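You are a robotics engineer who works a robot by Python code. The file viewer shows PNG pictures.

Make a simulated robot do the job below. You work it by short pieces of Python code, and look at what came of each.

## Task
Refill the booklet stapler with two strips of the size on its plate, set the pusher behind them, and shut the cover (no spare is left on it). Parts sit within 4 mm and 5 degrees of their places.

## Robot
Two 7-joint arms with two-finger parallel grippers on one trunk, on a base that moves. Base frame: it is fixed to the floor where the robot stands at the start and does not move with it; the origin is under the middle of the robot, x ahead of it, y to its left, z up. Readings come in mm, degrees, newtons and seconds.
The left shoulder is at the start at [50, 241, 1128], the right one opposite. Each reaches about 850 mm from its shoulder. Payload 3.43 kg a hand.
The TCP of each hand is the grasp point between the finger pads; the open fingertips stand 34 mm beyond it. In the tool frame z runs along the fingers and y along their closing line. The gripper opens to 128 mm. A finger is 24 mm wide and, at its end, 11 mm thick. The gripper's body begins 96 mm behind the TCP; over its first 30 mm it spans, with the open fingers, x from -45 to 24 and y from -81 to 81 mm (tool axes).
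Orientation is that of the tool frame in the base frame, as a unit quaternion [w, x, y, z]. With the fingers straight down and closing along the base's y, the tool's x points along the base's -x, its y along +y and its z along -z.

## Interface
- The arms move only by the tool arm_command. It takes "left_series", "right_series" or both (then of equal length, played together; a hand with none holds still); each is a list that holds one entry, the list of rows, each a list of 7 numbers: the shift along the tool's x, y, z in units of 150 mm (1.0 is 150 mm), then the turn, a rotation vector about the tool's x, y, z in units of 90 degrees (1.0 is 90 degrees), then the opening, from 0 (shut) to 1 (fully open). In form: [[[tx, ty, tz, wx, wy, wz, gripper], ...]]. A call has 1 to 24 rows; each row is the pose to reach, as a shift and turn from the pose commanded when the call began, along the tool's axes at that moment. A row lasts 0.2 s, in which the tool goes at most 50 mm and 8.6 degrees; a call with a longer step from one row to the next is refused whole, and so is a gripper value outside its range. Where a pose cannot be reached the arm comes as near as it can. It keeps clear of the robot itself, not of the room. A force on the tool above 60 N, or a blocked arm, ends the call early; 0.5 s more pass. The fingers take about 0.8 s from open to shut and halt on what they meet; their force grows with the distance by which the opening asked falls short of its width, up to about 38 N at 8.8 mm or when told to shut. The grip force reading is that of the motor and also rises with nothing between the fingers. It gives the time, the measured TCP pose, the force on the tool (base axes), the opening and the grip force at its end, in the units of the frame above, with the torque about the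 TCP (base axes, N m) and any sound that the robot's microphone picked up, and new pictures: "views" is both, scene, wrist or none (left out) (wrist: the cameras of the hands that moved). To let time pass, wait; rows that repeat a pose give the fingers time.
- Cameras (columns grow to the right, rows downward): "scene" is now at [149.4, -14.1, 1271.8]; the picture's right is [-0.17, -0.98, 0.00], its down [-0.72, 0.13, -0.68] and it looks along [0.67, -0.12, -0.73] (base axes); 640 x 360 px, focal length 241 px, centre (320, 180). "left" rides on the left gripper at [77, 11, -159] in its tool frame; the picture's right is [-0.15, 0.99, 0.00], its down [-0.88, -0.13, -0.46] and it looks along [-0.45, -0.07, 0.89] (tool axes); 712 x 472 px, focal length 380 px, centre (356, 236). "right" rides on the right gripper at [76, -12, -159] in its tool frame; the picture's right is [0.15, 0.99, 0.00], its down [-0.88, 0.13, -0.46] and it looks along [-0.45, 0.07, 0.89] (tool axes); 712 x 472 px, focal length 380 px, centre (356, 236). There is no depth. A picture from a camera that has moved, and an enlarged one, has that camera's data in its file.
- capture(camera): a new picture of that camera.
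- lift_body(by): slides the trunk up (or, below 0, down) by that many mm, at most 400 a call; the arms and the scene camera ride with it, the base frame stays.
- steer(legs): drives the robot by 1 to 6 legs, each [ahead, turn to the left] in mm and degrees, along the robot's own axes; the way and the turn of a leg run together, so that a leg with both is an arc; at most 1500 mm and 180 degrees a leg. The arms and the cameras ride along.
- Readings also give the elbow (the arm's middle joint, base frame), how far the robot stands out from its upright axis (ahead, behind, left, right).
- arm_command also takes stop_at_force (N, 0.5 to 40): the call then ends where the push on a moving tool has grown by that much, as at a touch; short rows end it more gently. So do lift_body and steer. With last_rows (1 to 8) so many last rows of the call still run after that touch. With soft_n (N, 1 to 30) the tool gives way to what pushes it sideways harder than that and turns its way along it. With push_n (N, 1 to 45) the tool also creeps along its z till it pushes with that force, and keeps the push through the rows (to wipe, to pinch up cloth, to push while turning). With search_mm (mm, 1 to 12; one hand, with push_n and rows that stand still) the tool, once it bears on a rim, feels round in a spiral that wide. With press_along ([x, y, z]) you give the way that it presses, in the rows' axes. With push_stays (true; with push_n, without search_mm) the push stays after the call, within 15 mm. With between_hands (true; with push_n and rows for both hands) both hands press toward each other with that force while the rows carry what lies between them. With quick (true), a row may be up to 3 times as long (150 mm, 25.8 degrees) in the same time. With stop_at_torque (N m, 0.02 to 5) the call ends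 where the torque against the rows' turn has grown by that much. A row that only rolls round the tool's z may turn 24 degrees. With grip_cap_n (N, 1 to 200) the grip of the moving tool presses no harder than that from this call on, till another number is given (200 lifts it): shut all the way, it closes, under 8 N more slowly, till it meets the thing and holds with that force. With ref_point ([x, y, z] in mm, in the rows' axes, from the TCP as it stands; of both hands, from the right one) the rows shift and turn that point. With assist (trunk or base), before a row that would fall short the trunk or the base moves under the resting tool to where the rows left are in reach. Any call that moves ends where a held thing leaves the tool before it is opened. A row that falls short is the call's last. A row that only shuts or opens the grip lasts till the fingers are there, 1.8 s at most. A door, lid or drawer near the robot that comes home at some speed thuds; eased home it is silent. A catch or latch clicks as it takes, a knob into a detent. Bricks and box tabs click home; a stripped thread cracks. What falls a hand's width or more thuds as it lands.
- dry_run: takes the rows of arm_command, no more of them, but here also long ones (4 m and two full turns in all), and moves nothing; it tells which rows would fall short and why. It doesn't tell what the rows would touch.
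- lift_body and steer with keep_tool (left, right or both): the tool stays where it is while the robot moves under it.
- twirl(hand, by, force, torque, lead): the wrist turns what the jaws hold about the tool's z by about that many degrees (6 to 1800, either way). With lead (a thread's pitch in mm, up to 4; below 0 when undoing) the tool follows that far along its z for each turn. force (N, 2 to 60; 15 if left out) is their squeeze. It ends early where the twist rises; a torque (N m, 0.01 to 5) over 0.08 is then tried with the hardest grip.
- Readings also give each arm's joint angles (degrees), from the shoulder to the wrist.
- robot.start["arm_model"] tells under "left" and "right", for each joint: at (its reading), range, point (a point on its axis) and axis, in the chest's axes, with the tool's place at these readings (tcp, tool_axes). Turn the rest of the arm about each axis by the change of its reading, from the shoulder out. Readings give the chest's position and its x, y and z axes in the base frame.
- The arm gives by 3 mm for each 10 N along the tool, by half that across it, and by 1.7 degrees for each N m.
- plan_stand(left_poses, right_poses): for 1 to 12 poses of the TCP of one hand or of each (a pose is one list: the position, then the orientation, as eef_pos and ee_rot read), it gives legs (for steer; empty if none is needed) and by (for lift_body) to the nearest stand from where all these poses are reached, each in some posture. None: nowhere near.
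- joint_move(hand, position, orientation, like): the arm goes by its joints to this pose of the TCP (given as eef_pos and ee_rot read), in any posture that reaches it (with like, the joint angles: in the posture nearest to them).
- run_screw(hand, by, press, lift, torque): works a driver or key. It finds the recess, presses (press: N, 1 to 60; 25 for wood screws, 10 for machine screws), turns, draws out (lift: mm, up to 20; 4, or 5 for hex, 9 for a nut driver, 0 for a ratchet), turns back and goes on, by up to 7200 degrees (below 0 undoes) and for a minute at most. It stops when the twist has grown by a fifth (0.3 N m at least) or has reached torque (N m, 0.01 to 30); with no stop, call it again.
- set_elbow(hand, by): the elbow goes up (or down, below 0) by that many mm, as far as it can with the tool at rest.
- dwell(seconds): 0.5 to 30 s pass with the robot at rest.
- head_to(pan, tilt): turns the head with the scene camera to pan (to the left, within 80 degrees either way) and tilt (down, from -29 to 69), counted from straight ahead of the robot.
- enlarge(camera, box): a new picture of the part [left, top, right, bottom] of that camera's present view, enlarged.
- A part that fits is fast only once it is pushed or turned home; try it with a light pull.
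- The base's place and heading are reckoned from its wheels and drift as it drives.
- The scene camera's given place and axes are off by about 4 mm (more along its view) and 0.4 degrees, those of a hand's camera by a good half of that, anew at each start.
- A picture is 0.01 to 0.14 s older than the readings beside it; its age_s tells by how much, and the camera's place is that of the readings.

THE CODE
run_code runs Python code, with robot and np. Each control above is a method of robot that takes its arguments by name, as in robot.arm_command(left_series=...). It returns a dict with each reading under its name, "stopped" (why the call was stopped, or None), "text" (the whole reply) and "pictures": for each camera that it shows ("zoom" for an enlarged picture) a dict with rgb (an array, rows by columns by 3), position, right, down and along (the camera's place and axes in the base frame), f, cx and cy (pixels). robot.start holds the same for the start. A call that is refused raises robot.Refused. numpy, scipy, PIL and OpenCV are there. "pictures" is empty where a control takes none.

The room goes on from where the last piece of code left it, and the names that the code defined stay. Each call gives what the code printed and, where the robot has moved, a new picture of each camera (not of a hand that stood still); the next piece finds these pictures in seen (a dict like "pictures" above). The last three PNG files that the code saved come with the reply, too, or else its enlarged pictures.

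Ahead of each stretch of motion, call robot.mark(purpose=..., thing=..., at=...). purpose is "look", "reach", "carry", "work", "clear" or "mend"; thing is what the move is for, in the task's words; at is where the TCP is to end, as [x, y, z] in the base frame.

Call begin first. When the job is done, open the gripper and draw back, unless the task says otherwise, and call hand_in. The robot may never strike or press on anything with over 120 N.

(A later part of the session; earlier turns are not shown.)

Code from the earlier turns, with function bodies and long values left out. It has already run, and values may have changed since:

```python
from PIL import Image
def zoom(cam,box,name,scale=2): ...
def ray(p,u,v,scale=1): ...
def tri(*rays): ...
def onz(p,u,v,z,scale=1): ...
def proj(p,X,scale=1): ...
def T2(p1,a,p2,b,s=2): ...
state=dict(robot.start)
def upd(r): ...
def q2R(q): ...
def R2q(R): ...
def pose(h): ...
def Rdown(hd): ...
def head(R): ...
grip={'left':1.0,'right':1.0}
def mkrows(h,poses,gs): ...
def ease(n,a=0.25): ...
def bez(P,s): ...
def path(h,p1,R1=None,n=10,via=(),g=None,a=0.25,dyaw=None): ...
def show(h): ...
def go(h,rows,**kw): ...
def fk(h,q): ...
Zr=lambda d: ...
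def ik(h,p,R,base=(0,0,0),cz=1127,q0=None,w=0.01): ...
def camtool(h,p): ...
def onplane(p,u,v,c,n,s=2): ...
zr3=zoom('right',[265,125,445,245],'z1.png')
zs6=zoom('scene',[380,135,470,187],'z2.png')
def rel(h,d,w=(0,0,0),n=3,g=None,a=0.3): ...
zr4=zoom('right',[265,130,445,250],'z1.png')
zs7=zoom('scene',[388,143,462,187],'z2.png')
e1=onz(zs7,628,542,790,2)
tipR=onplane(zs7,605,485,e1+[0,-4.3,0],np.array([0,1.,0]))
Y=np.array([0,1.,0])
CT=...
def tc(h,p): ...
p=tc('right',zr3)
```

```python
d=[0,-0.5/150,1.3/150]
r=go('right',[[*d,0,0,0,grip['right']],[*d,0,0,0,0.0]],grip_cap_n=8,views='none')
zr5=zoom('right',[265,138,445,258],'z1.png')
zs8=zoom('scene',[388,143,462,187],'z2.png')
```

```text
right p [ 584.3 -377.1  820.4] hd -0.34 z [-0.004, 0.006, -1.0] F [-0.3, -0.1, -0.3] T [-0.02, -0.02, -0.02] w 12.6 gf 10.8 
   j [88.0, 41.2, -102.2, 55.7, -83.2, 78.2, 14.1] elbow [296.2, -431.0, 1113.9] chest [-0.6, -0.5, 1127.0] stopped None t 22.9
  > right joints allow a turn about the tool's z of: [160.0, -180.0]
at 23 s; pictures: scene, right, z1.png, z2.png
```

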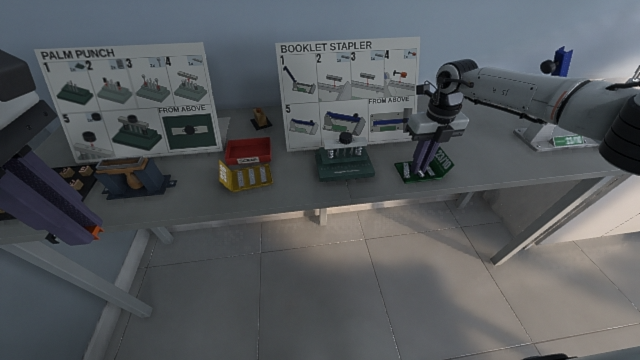

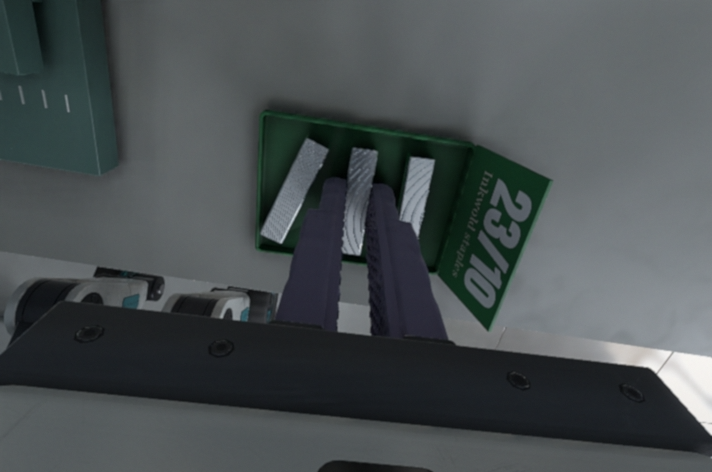

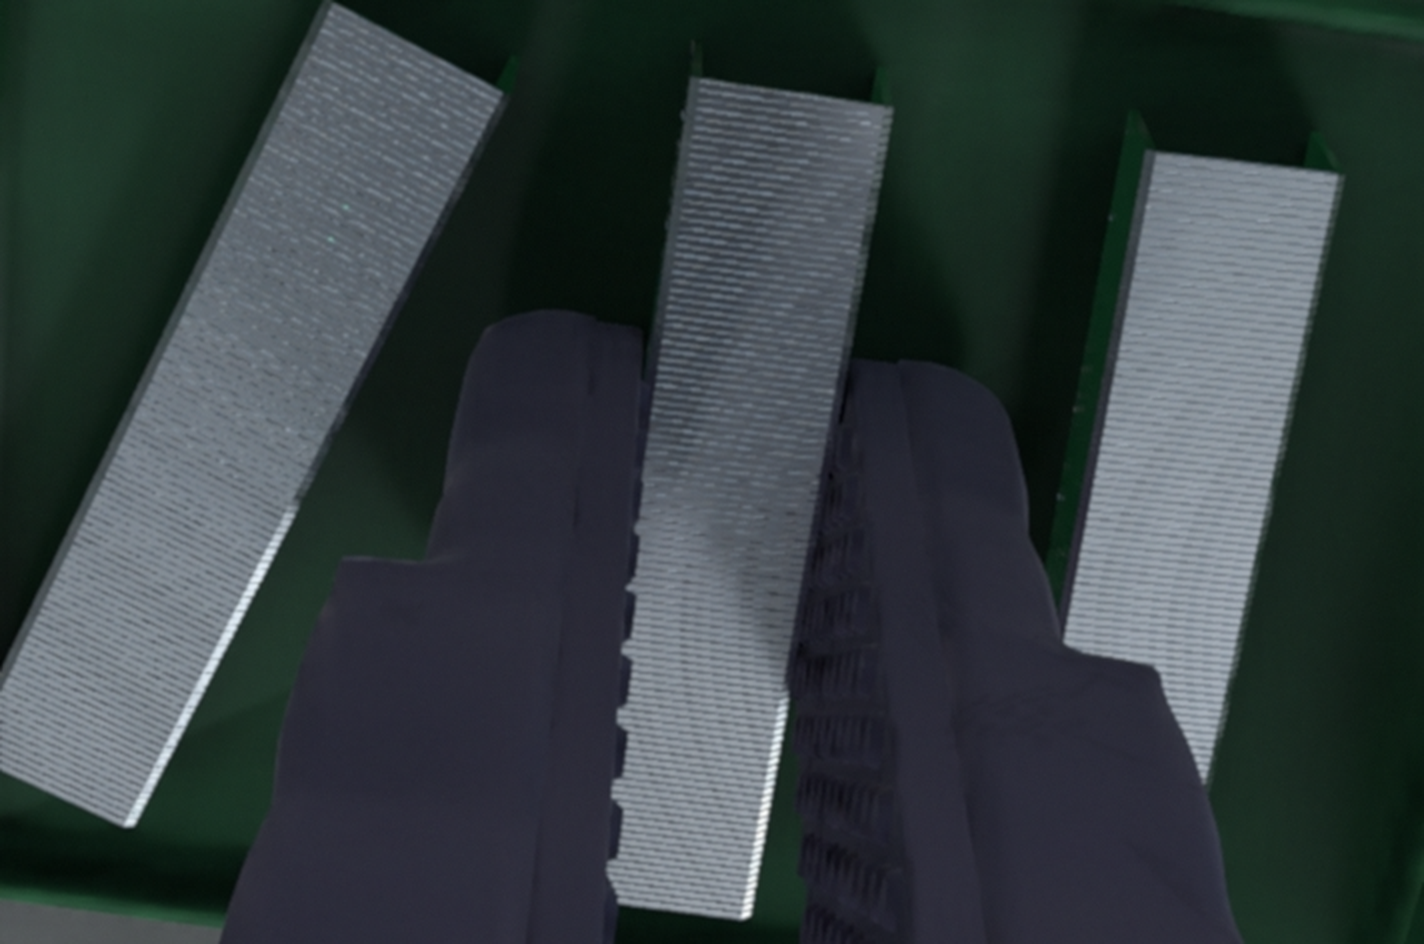

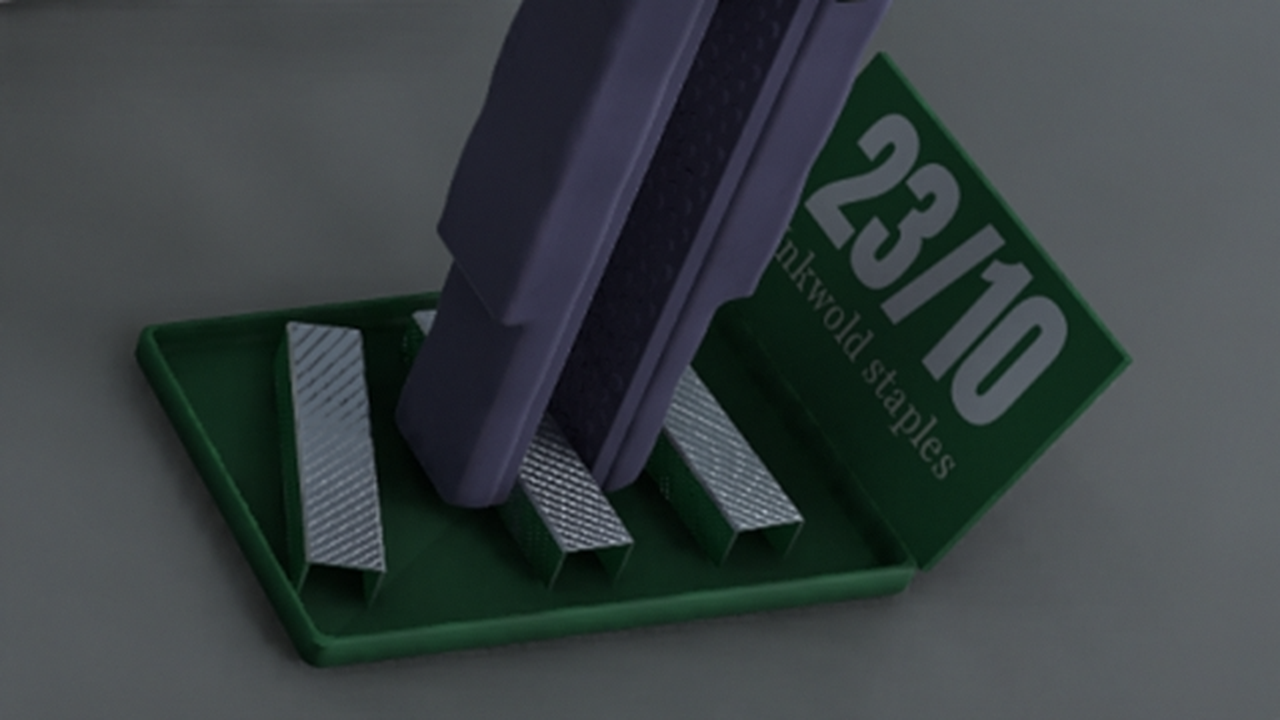

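```python
t,R=pose('right')
robot.mark(purpose='carry',thing='first 23/10 staple strip',at=[520,-400,970])
r=go('right',path('right',[520,-400,970],Rdown(-77.5),n=14,via=[t+[0,0,140]])if False else
   mkrows('right',[(p,Zr(-77*np.clip((s-0.18)/0.82,0,1))@R) for p,s in zip(bez([t,t+[0,0,140],[520,-400,970]],ease(16)),ease(16))],[0]*16),views='none')
zr6=zoom('right',[265,138,445,258],'z1.png',1)
robot.mark(purpose='look',thing='the way to the booklet stapler',at=[520,-400,970])
r=upd(robot.head_to(pan=-55,tilt=45));S1=r['pictures']['scene'];print(state['stands out'],S1['position'])
im=Image.fromarray(S1['rgb']).resize((1280,720),Image.LANCZOS)
from PIL import ImageDraw
d=ImageDraw.Draw(im)
for x in range(-400,601,200):
    for y in range(-1400,-299,200):
        u,v=proj(S1,[x,y,0],2);d.ellipse([u-2,v-2,u+2,v+2],fill='red');d.text((u+3,v),f'{x//100},{y//100}',fill='yellow')
im.save('z2.png')
```

```text
right p [ 519.4 -400.7  968.9] hd -77.50 z [0.0056, 0.0006, -1.0] F [0.0, -0.4, -0.3] T [0.02, -0.02, 0.02] w 12.6 gf 10.9 
   j [109.2, 55.9, -105.2, 77.6, -79.9, 92.8, 97.9] elbow [230.2, -487.4, 1186.8] chest [-0.5, -0.5, 1126.7] stopped None t 26.5
  > right joints allow a turn about the tool's z of: [70.0, -270.0]
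[588.0, 280.0, 561.0, 550.0] [ 117.1  -67.3 1274.2]
at 28 s; pictures: scene, right, z1.png, z2.png
```

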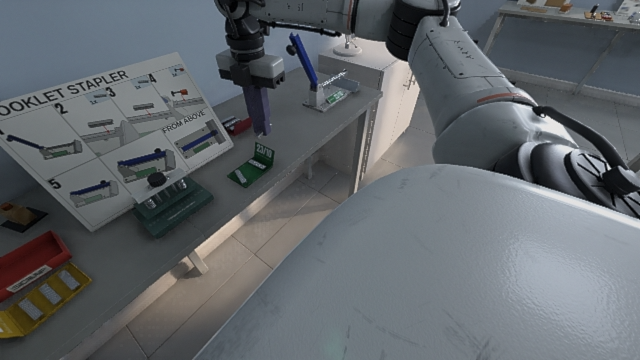

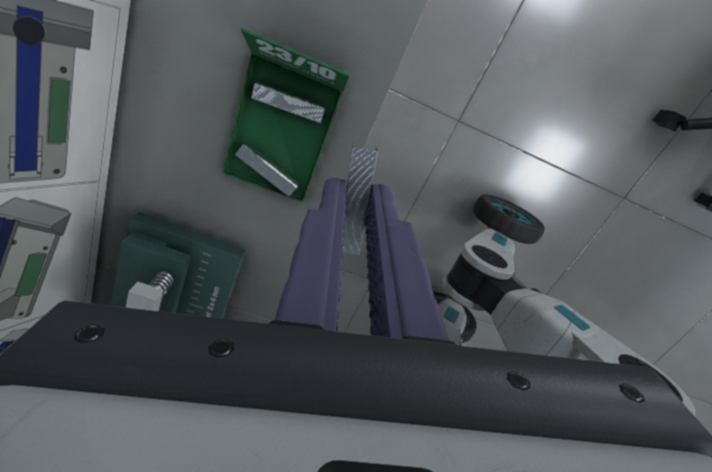

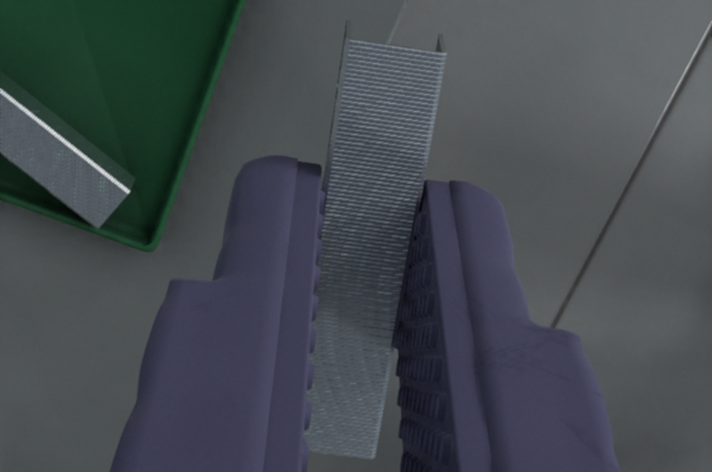

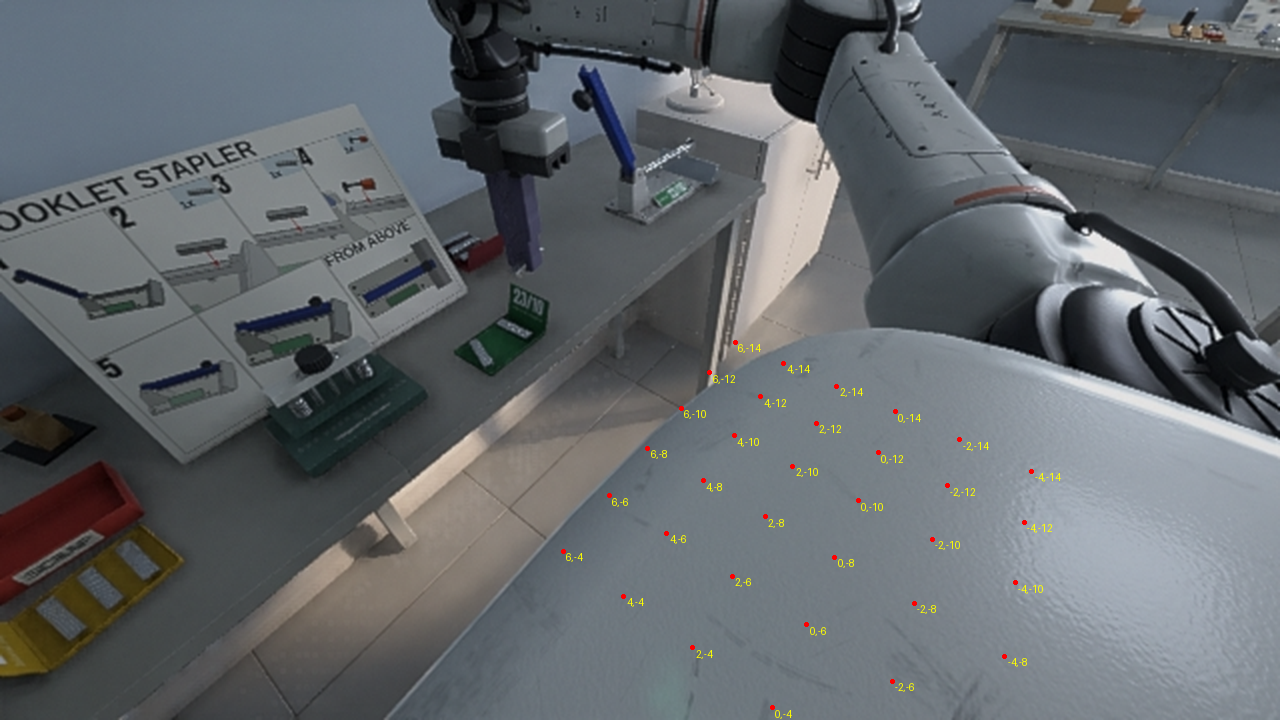

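```python
Rr=seen['right']
im=Image.fromarray(Rr['rgb']).resize((1424,944),Image.LANCZOS);d=ImageDraw.Draw(im)
for x in range(-600,601,200):
    for y in range(-1400,201,200):
        u,v=proj(Rr,[x,y,0],2);d.ellipse([u-2,v-2,u+2,v+2],fill='red');d.text((u+3,v),f'{x//100},{y//100}',fill='yellow')
im.save('z1.png')
def simdrive(legs,b=(0,0,0),N=30):
    x,y,h=b;out=[(x,y,h)]
    for a,tn in legs:
        for i in range(N):
            hm=np.radians(h+tn/N/2);x+=a/N*np.cos(hm);y+=a/N*np.sin(hm);h+=tn/N;out.append((x,y,h))
    return np.array(out)
cover=np.array([np.array([662,-817,862.])*(1-s)+s*np.array([667,-708,1062.]) for s in np.linspace(0,1,20)]+[[667,-693,1021.]])
loc={'Lhand':[360,250,1030],'Lcam':[360,160,1190],'Lelbow':[202,499,1211],'Rhand':[520,-400,940],'Rbody':[600,-385,1070],'chestL':[190,150,1000]}
for legs in ([[0,-66],[485,0],[0,51]],[[0,-90],[250,0],[262,75]],[[0,-115],[545,100]],[[0,-80],[270,0],[225,65]]):
    P=simdrive(legs);print(legs,P[-1])
    for k,v in loc.items():
        W=np.array([Zr(h)@v+[x,y,0] for x,y,h in P]);print('   ',k,'maxx %.0f miny %.0f cover %.0f'%(W[:,0].max(),W[:,1].min(),np.linalg.norm(W[:,None]-cover[None],axis=2).min()))
for base in [(194,-444,-15),(180,-450,-10),(170,-450,-5)]:
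    print(base)
    for h,p,hd,q0 in [('right',[585,-408,819],1.5,[84,30,-90,60,-89,81,50]),('right',[654,-998,882],-92.5,[84,30,-90,60,-89,81,90]),('right',[657,-938,882],-92.5,[84,30,-90,60,-89,81,90])]:
        q,e,pts=ik(h,p,Rdown(hd),base,q0=q0);print('  ',h,q.round(0),round(e,1),pts[3].round(0))
```

```text
[[0, -66], [485, 0], [0, 51]] [ 197.27 -443.07  -15.  ]
    Lhand maxx 636 miny -670 cover 94
    Lcam maxx 591 miny -707 cover 194
    Lelbow maxx 735 miny -425 cover 327
    Rhand maxx 596 miny -1099 cover 179
    Rbody maxx 677 miny -1156 cover 234
    chestL maxx 439 miny -556 cover 291
[[0, -90], [250, 0], [262, 75]] [ 148.36 -443.35  -15.  ]
    Lhand maxx 561 miny -610 cover 280
    Lcam maxx 538 miny -612 cover 319
    Lelbow maxx 561 miny -452 cover 341
    Rhand maxx 547 miny -1044 cover 202
    Rbody maxx 628 miny -1088 cover 237
    chestL maxx 371 miny -447 cover 448
[[0, -115], [545, 100]] [ 202.21 -433.65  -15.  ]
    Lhand maxx 615 miny -497 cover 315
    Lcam maxx 591 miny -523 cover 328
    Lelbow maxx 558 miny -394 cover 443
    Rhand maxx 601 miny -1014 cover 170
    Rbody maxx 682 miny -1052 cover 227
    chestL maxx 425 miny -382 cover 430
[[0, -80], [270, 0], [225, 65]] [ 190.88 -423.04  -15.  ]
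    Lhand maxx 603 miny -577 cover 264
    Lcam maxx 580 miny -593 cover 305
    Lelbow maxx 604 miny -378 cover 374
    Rhand maxx 590 miny -1024 cover 166
    Rbody maxx 671 miny -1068 cover 217
    chestL maxx 413 miny -428 cover 432
(194, -444, -15)
   right [ 86. -11. -99.  78. -92.  81.  74.] 0.0 [ 490. -689. 1103.]
   right [ 92.  43. -97.  52. -85.  87.  86.] 0.0 [ 359. -944. 1134.]
   right [ 94.  44. -99.  64. -85.  86.  98.] 0.0 [ 357. -945. 1139.]
(180, -450, -10)
   right [  87.   -7. -100.   79.  -91.   80.   75.] 0.0 [ 497. -691. 1107.]
   right [ 92.  51. -97.  57. -86.  87.  88.] 0.0 [ 357. -957. 1134.]
   right [ 94.  50. -98.  68. -86.  86. 100.] 0.0 [ 358. -956. 1137.]
(170, -450, -5)
   right [  88.   -2. -101.   82.  -91.   79.   77.] 0.0 [ 509. -693. 1112.]
   right [ 92.  58. -95.  60. -87.  87.  90.] 0.0 [ 356. -963. 1131.]
   right [ 93.  58. -96.  71. -87.  87. 101.] 0.0 [ 358. -961. 1134.]
at 28 s; pictures: z1.png
```

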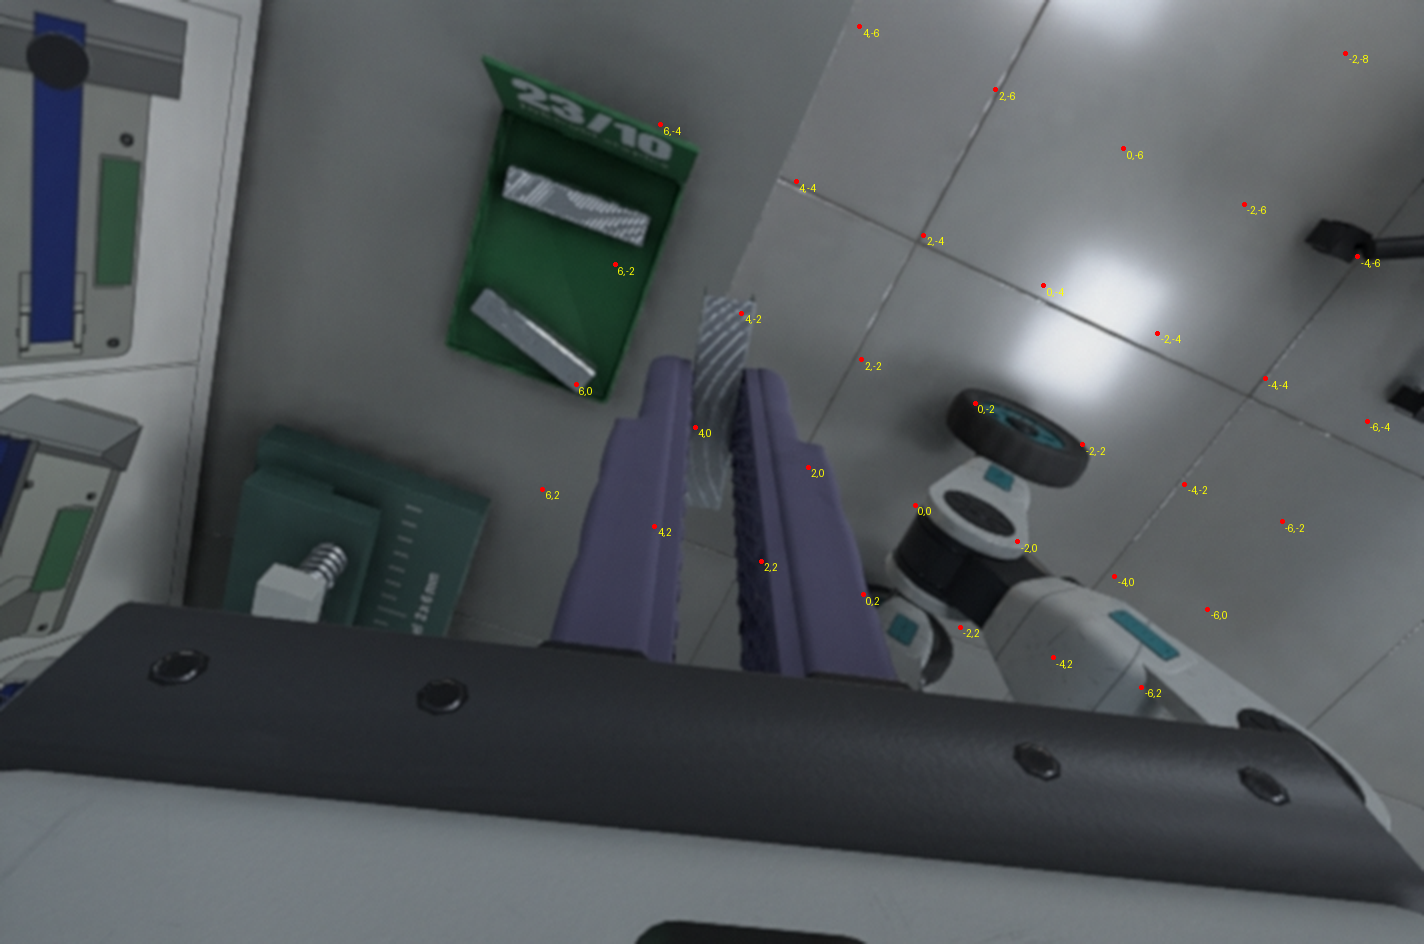

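```python
legs=[[0,-83],[300,0],[230,73]]
print(simdrive(legs)[-1])
robot.mark(purpose='carry',thing='first 23/10 staple strip',at=[654,-998,882])
r=upd(robot.steer(legs=legs));print(r['text'])
r=upd(robot.head_to(pan=-22,tilt=42));S2=r['pictures']['scene']
```

```text
[ 184.4  -453.55  -10.  ]
clock: 37.0
left_eef_pos: [586.7, -263.7, 1030.8]
left_ee_rot: [0.0, -0.628, 0.778, 0.001]
left_force: [-0.3, -0.7, -0.7]
left_ft_torque: [0.01, -0.02, 0.0]
left_grip_width: 12.4
left_grip_force: 13.5
left_joint angles: [119.5, 59.7, -96.2, 119.6, -67.4, 99.5, -32.0]
left_elbow: [471.3, 5.2, 1211.8]
right_eef_pos: [639.5, -930.5, 969.0]
right_ee_rot: [-0.004, 0.729, -0.685, 0.003]
right_force: [0.4, -0.5, 0.8]
right_ft_torque: [0.03, 0.04, -0.05]
right_grip_width: 12.6
right_grip_force: 11.1
right_joint angles: [109.0, 56.0, -104.9, 77.7, -80.0, 92.7, 97.8]
right_elbow: [341.1, -970.1, 1185.4]
trunk travel left (down, up): [-299.0, 102.0]
robot x, y, heading: [187.6, -451.4, -9.3]
stands out: [588.0, 280.0, 561.0, 551.0]
chest position: [190.1, -452.4, 1126.7]
chest axes: [[0.9872, -0.1597, -0.0002], [0.1597, 0.9872, 0.0], [0.0002, 0.0, 1.0]]
head pan, tilt: [-55.0, 45.1]
at 38 s; pictures: scene, right, left
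```

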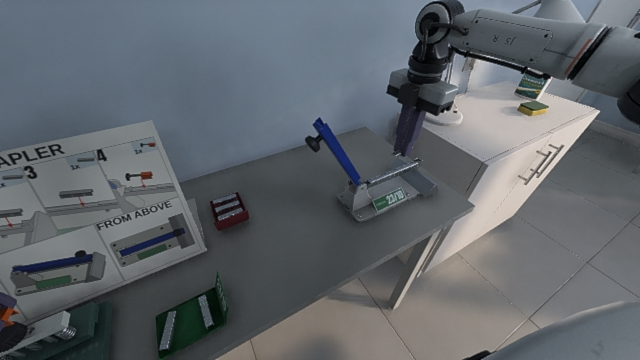

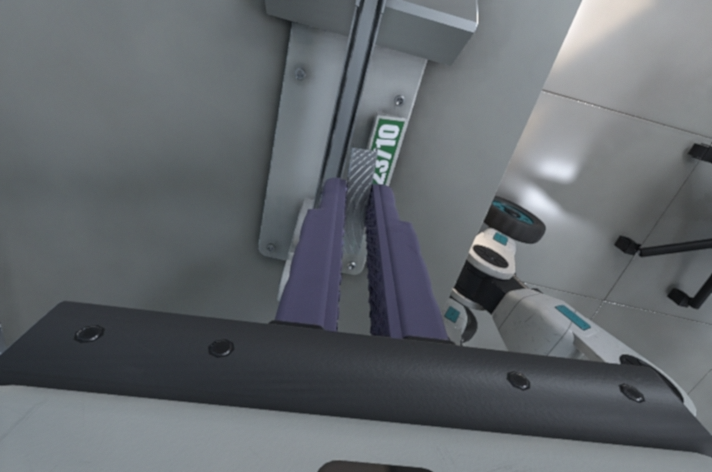

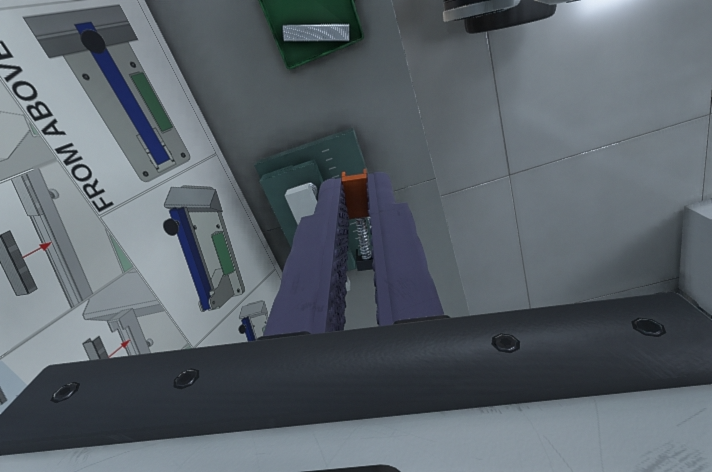

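```python
Rn=seen['right']
print('castors before',onz(Rr,1340,238,25,2),onz(Rr,1410,402,25,2))
print('castors now',onz(Rn,628,245,25),onz(Rn,680,297,25),onz(Rn,702,152,25))
zc=zoom('right',[560,110,712,330],'z3.png',1)
zr7=zoom('right',[230,0,490,172],'z1.png')
zs9=zoom('scene',[330,135,460,225],'z2.png')
```

```text
castors before [-337.51 -608.74   25.  ] [-612.48 -451.38   25.  ]
castors now [-333.98 -607.32   25.  ] [-621.18 -455.7    25.  ] [-382.57 -932.44   25.  ]
at 38 s; pictures: z3.png, z1.png, z2.png
```

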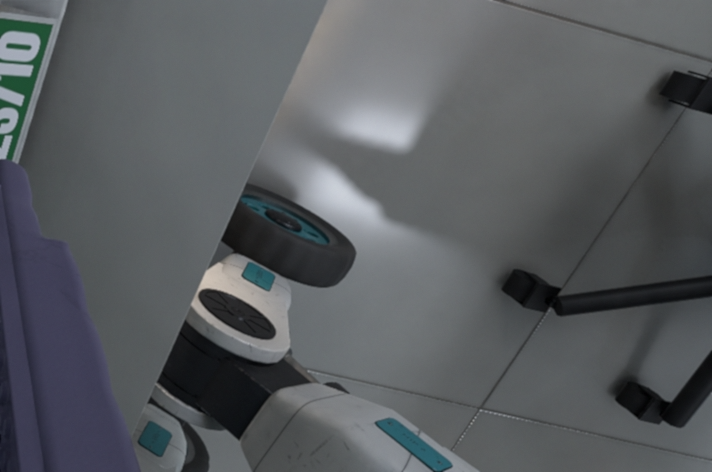

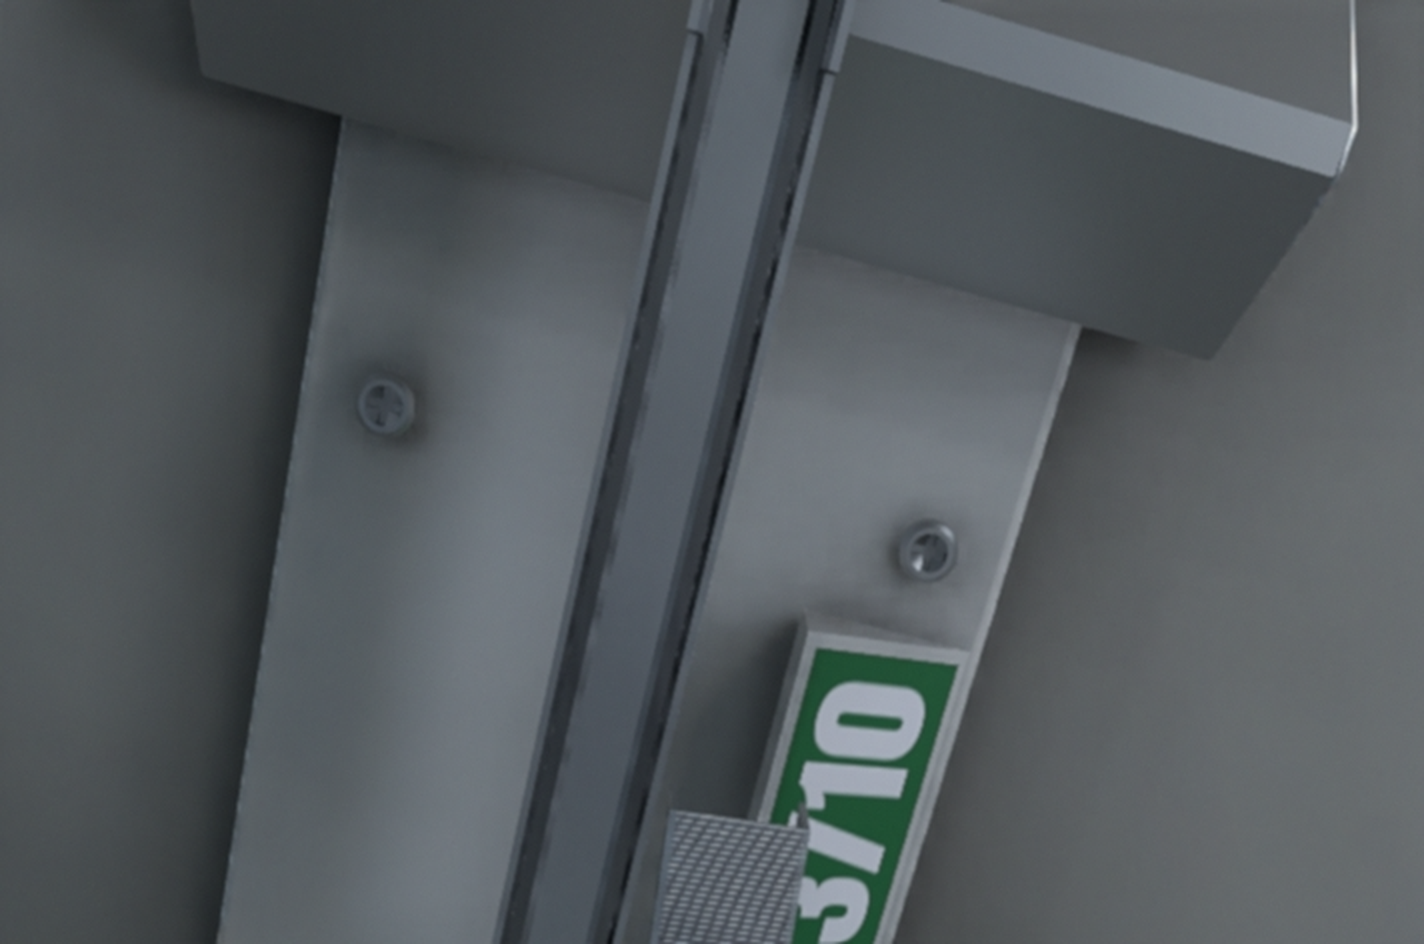

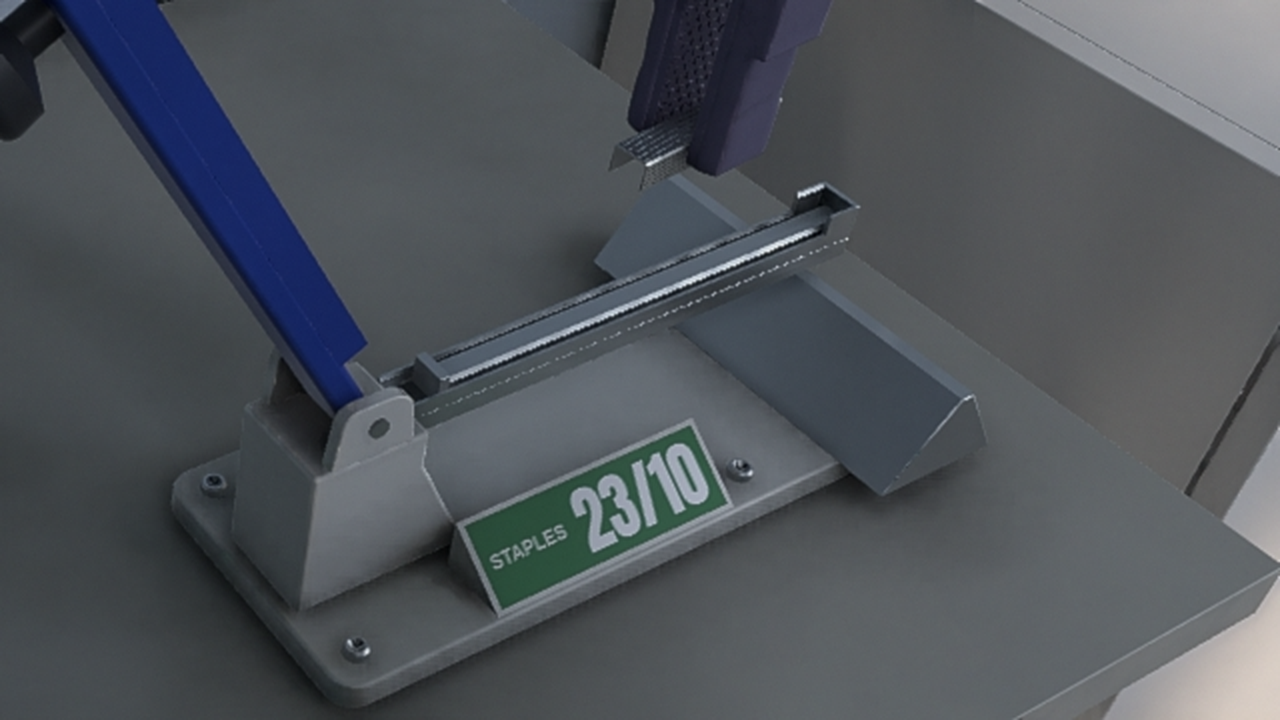

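```python
zs10=zoom('scene',[385,140,435,178],'z1.png')
zs11=zoom('scene',[345,165,395,200],'z2.png')
print('screw',T2(zr7,(928,553),zs9,(741,466)))
print('front box near rear top',T2(zr7,(838,73),zs9,(832,218)),'far',T2(zr7,(688,30),zs9,(797,191)))
print('plate',T2(zr7,(806,628),zs9,(693,419)),T2(zr7,(970,652),zs9,(733,504)))
for z in (848,850,852):
    a=(onz(zr7,688,35,z,2)+onz(zr7,836,76,z,2))/2;b=(onz(zr7,494,940,z,2)+onz(zr7,622,940,z,2))/2
    print(z,a,b,np.degrees(np.arctan2(*(a-b)[1::-1])),np.linalg.norm(onz(zr7,688,35,z,2)-onz(zr7,836,76,z,2)))
show('right')
```

```text
screw (array([ 613.34, -969.72,  796.01]), array([1.4, 1.4]))
front box near rear top (array([  644.35, -1023.48,   864.22]), array([1.3, 1.3])) far (array([  661.19, -1024.07,   864.87]), array([1.2, 1.2]))
plate (array([ 629.83, -957.74,  811.42]), array([1., 1.])) (array([ 603.  , -956.39,  793.05]), array([1.7, 1.7]))
848 [  651.62 -1025.2    848.  ] [ 655.98 -915.89  848.  ] -92.28597351996213 17.708245592711936
850 [  651.64 -1025.06   850.  ] [ 655.97 -916.54  850.  ] -92.28597351996217 17.58189350143314
852 [  651.65 -1024.93   852.  ] [ 655.96 -917.18  852.  ] -92.28597351996223 17.455541410154567
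right p [ 639.5 -930.5  968.8] hd -86.44 z [0.0098, 0.0017, -1.0] F [0.1, 0.8, -0.5] T [-0.01, 0.04, 0.02] w 12.6 gf 11.5 
   j [109.0, 56.0, -104.9, 77.6, -80.0, 92.7, 97.8] elbow [341.1, -970.1, 1185.4] chest [190.0, -452.4, 1126.7] stopped None t 38.4
at 38 s; pictures: z1.png, z2.png
```

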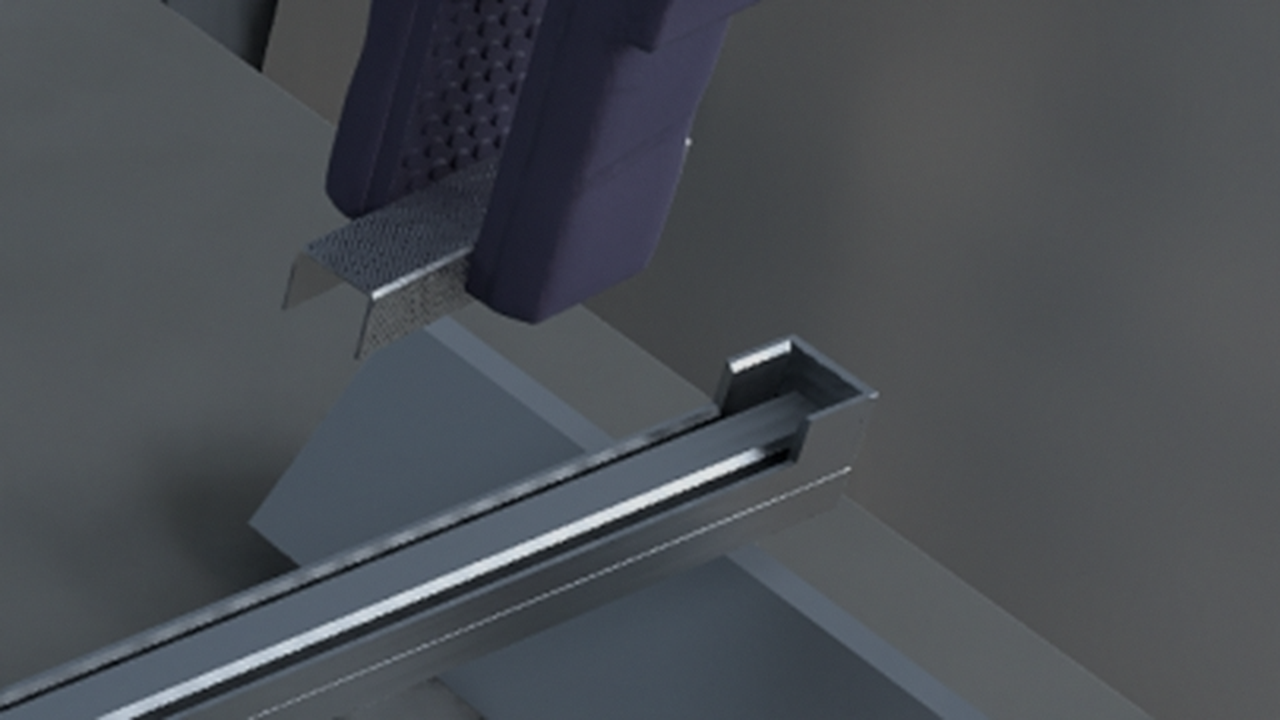

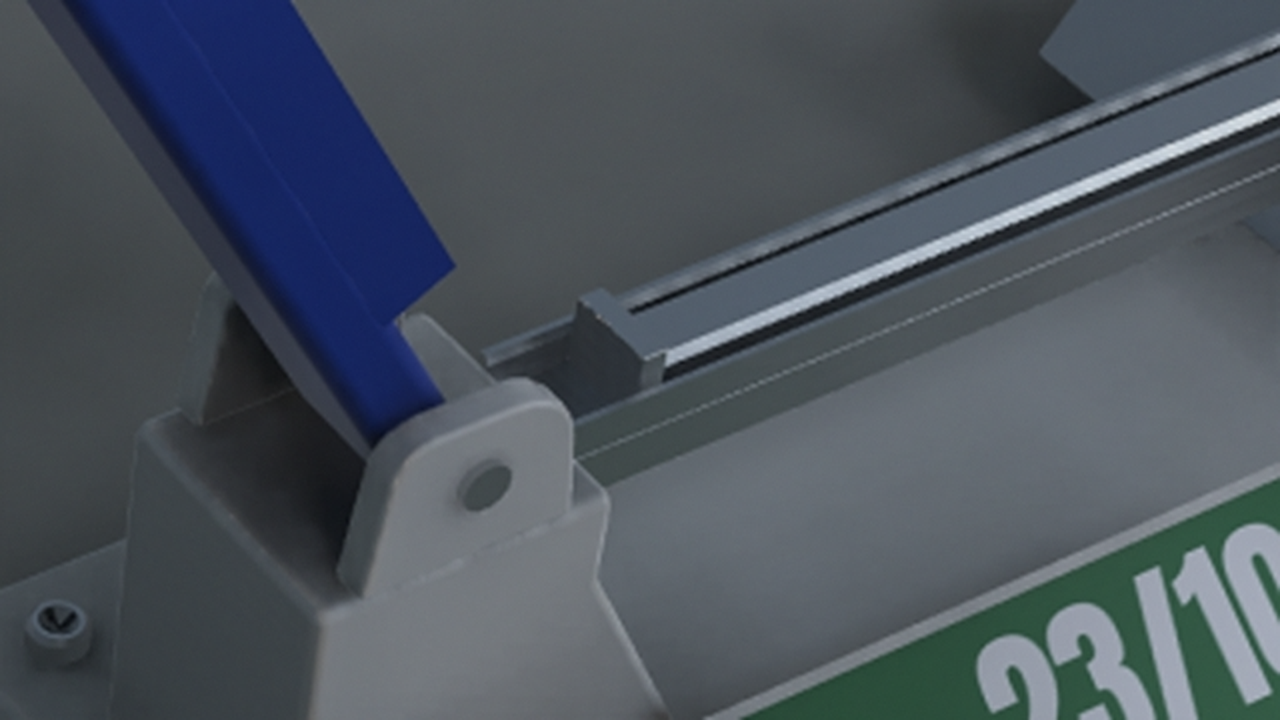

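```python
hd=-92.3;ax=np.array([np.cos(np.radians(hd)),np.sin(np.radians(hd)),0]);nn=np.array([-ax[1],ax[0],0])
nr=T2(zr7,(838,73),zs10,(811,421))[0];print(nr)
nr=onz(zs10,811,421,nr[2],2);print(nr)
def loc(P): d=P-nr;return np.array([d@ax,d@nn,d[2]])
print('near front top',loc(onz(zs10,877,395,nr[2],2)),'far front top',loc(onz(zs10,793,335,nr[2],2)),'far rear top',loc(onz(zs10,727,360,nr[2],2)),'inner front',loc(onz(zs10,862,394,nr[2],2)))
print('wall top',loc(onplane(zs10,798,465,nr,nn)),'floor line',loc(onplane(zs10,849,468,nr,nn)))
print('rear: wall top',loc(onplane(zs11,665,390,nr,nn)),'stop front top',loc(onplane(zs11,666,350,nr+nn*1.2,nn)),'stop rear top',loc(onplane(zs11,644,360,nr+nn*1.2,nn)))
print('hinge',loc(onplane(zs11,487,487,nr-nn*13,nn)))
print('strip rear corner',T2(zr7,(*(proj(zr7,ray({**zr5,**{k:zr7[k] for k in ('position','right','down','along')}},752,920,2)[1]*200+zr7['position'],2)),),zs10,(373,293)))
```

```text
[  644.33 -1023.48   864.32]
[  645.31 -1022.66   864.32]
near front top [13.32 -0.17  0.  ] far front top [13.52 16.72  0.  ] far rear top [ 0.17 16.95  0.  ] inner front [11.55  1.09  0.  ]
wall top [ 0.53  0.   -8.46] floor line [ 13.09  -0.   -13.84]
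rear: wall top [-165.97    0.     -8.35] stop front top [-165.9     1.2    -2.56] stop rear top [-169.29    1.2    -2.74]
hinge [-204.77  -13.      3.92]
strip rear corner (array([ 632.01, -900.76,  941.53]), array([1.1, 1.1]))
at 38 s; pictures: none, as the robot has not moved
```

```python
t,R=pose('right')
robot.mark(purpose='carry',thing='first 23/10 staple strip',at=[652.5,-1005,889])
r=go('right',path('right',[652.5,-1003,908],Rdown(-92.3),n=8,via=[[652,-1000,950]]),views='none')
zr8=zoom('right',[265,125,455,270],'z1.png')
zr8b=zoom('right',[305,120,425,200],'z3.png')
zs12=zoom('scene',[385,140,435,178],'z2.png')
```

```text
right p [  652.8 -1003.5   909. ] hd -92.43 z [-0.0014, -0.0014, -1.0] F [0.2, -0.1, -1.0] T [-0.02, -0.03, 0.02] w 12.6 gf 10.6 
   j [100.6, 54.2, -105.8, 61.5, -81.2, 86.8, 89.4] elbow [355.1, -965.3, 1160.6] chest [190.1, -452.4, 1126.7] stopped None t 40.5
  > right joints allow a turn about the tool's z of: [80.0, -260.0]
at 40 s; pictures: scene, right, z1.png, z3.png, z2.png
```

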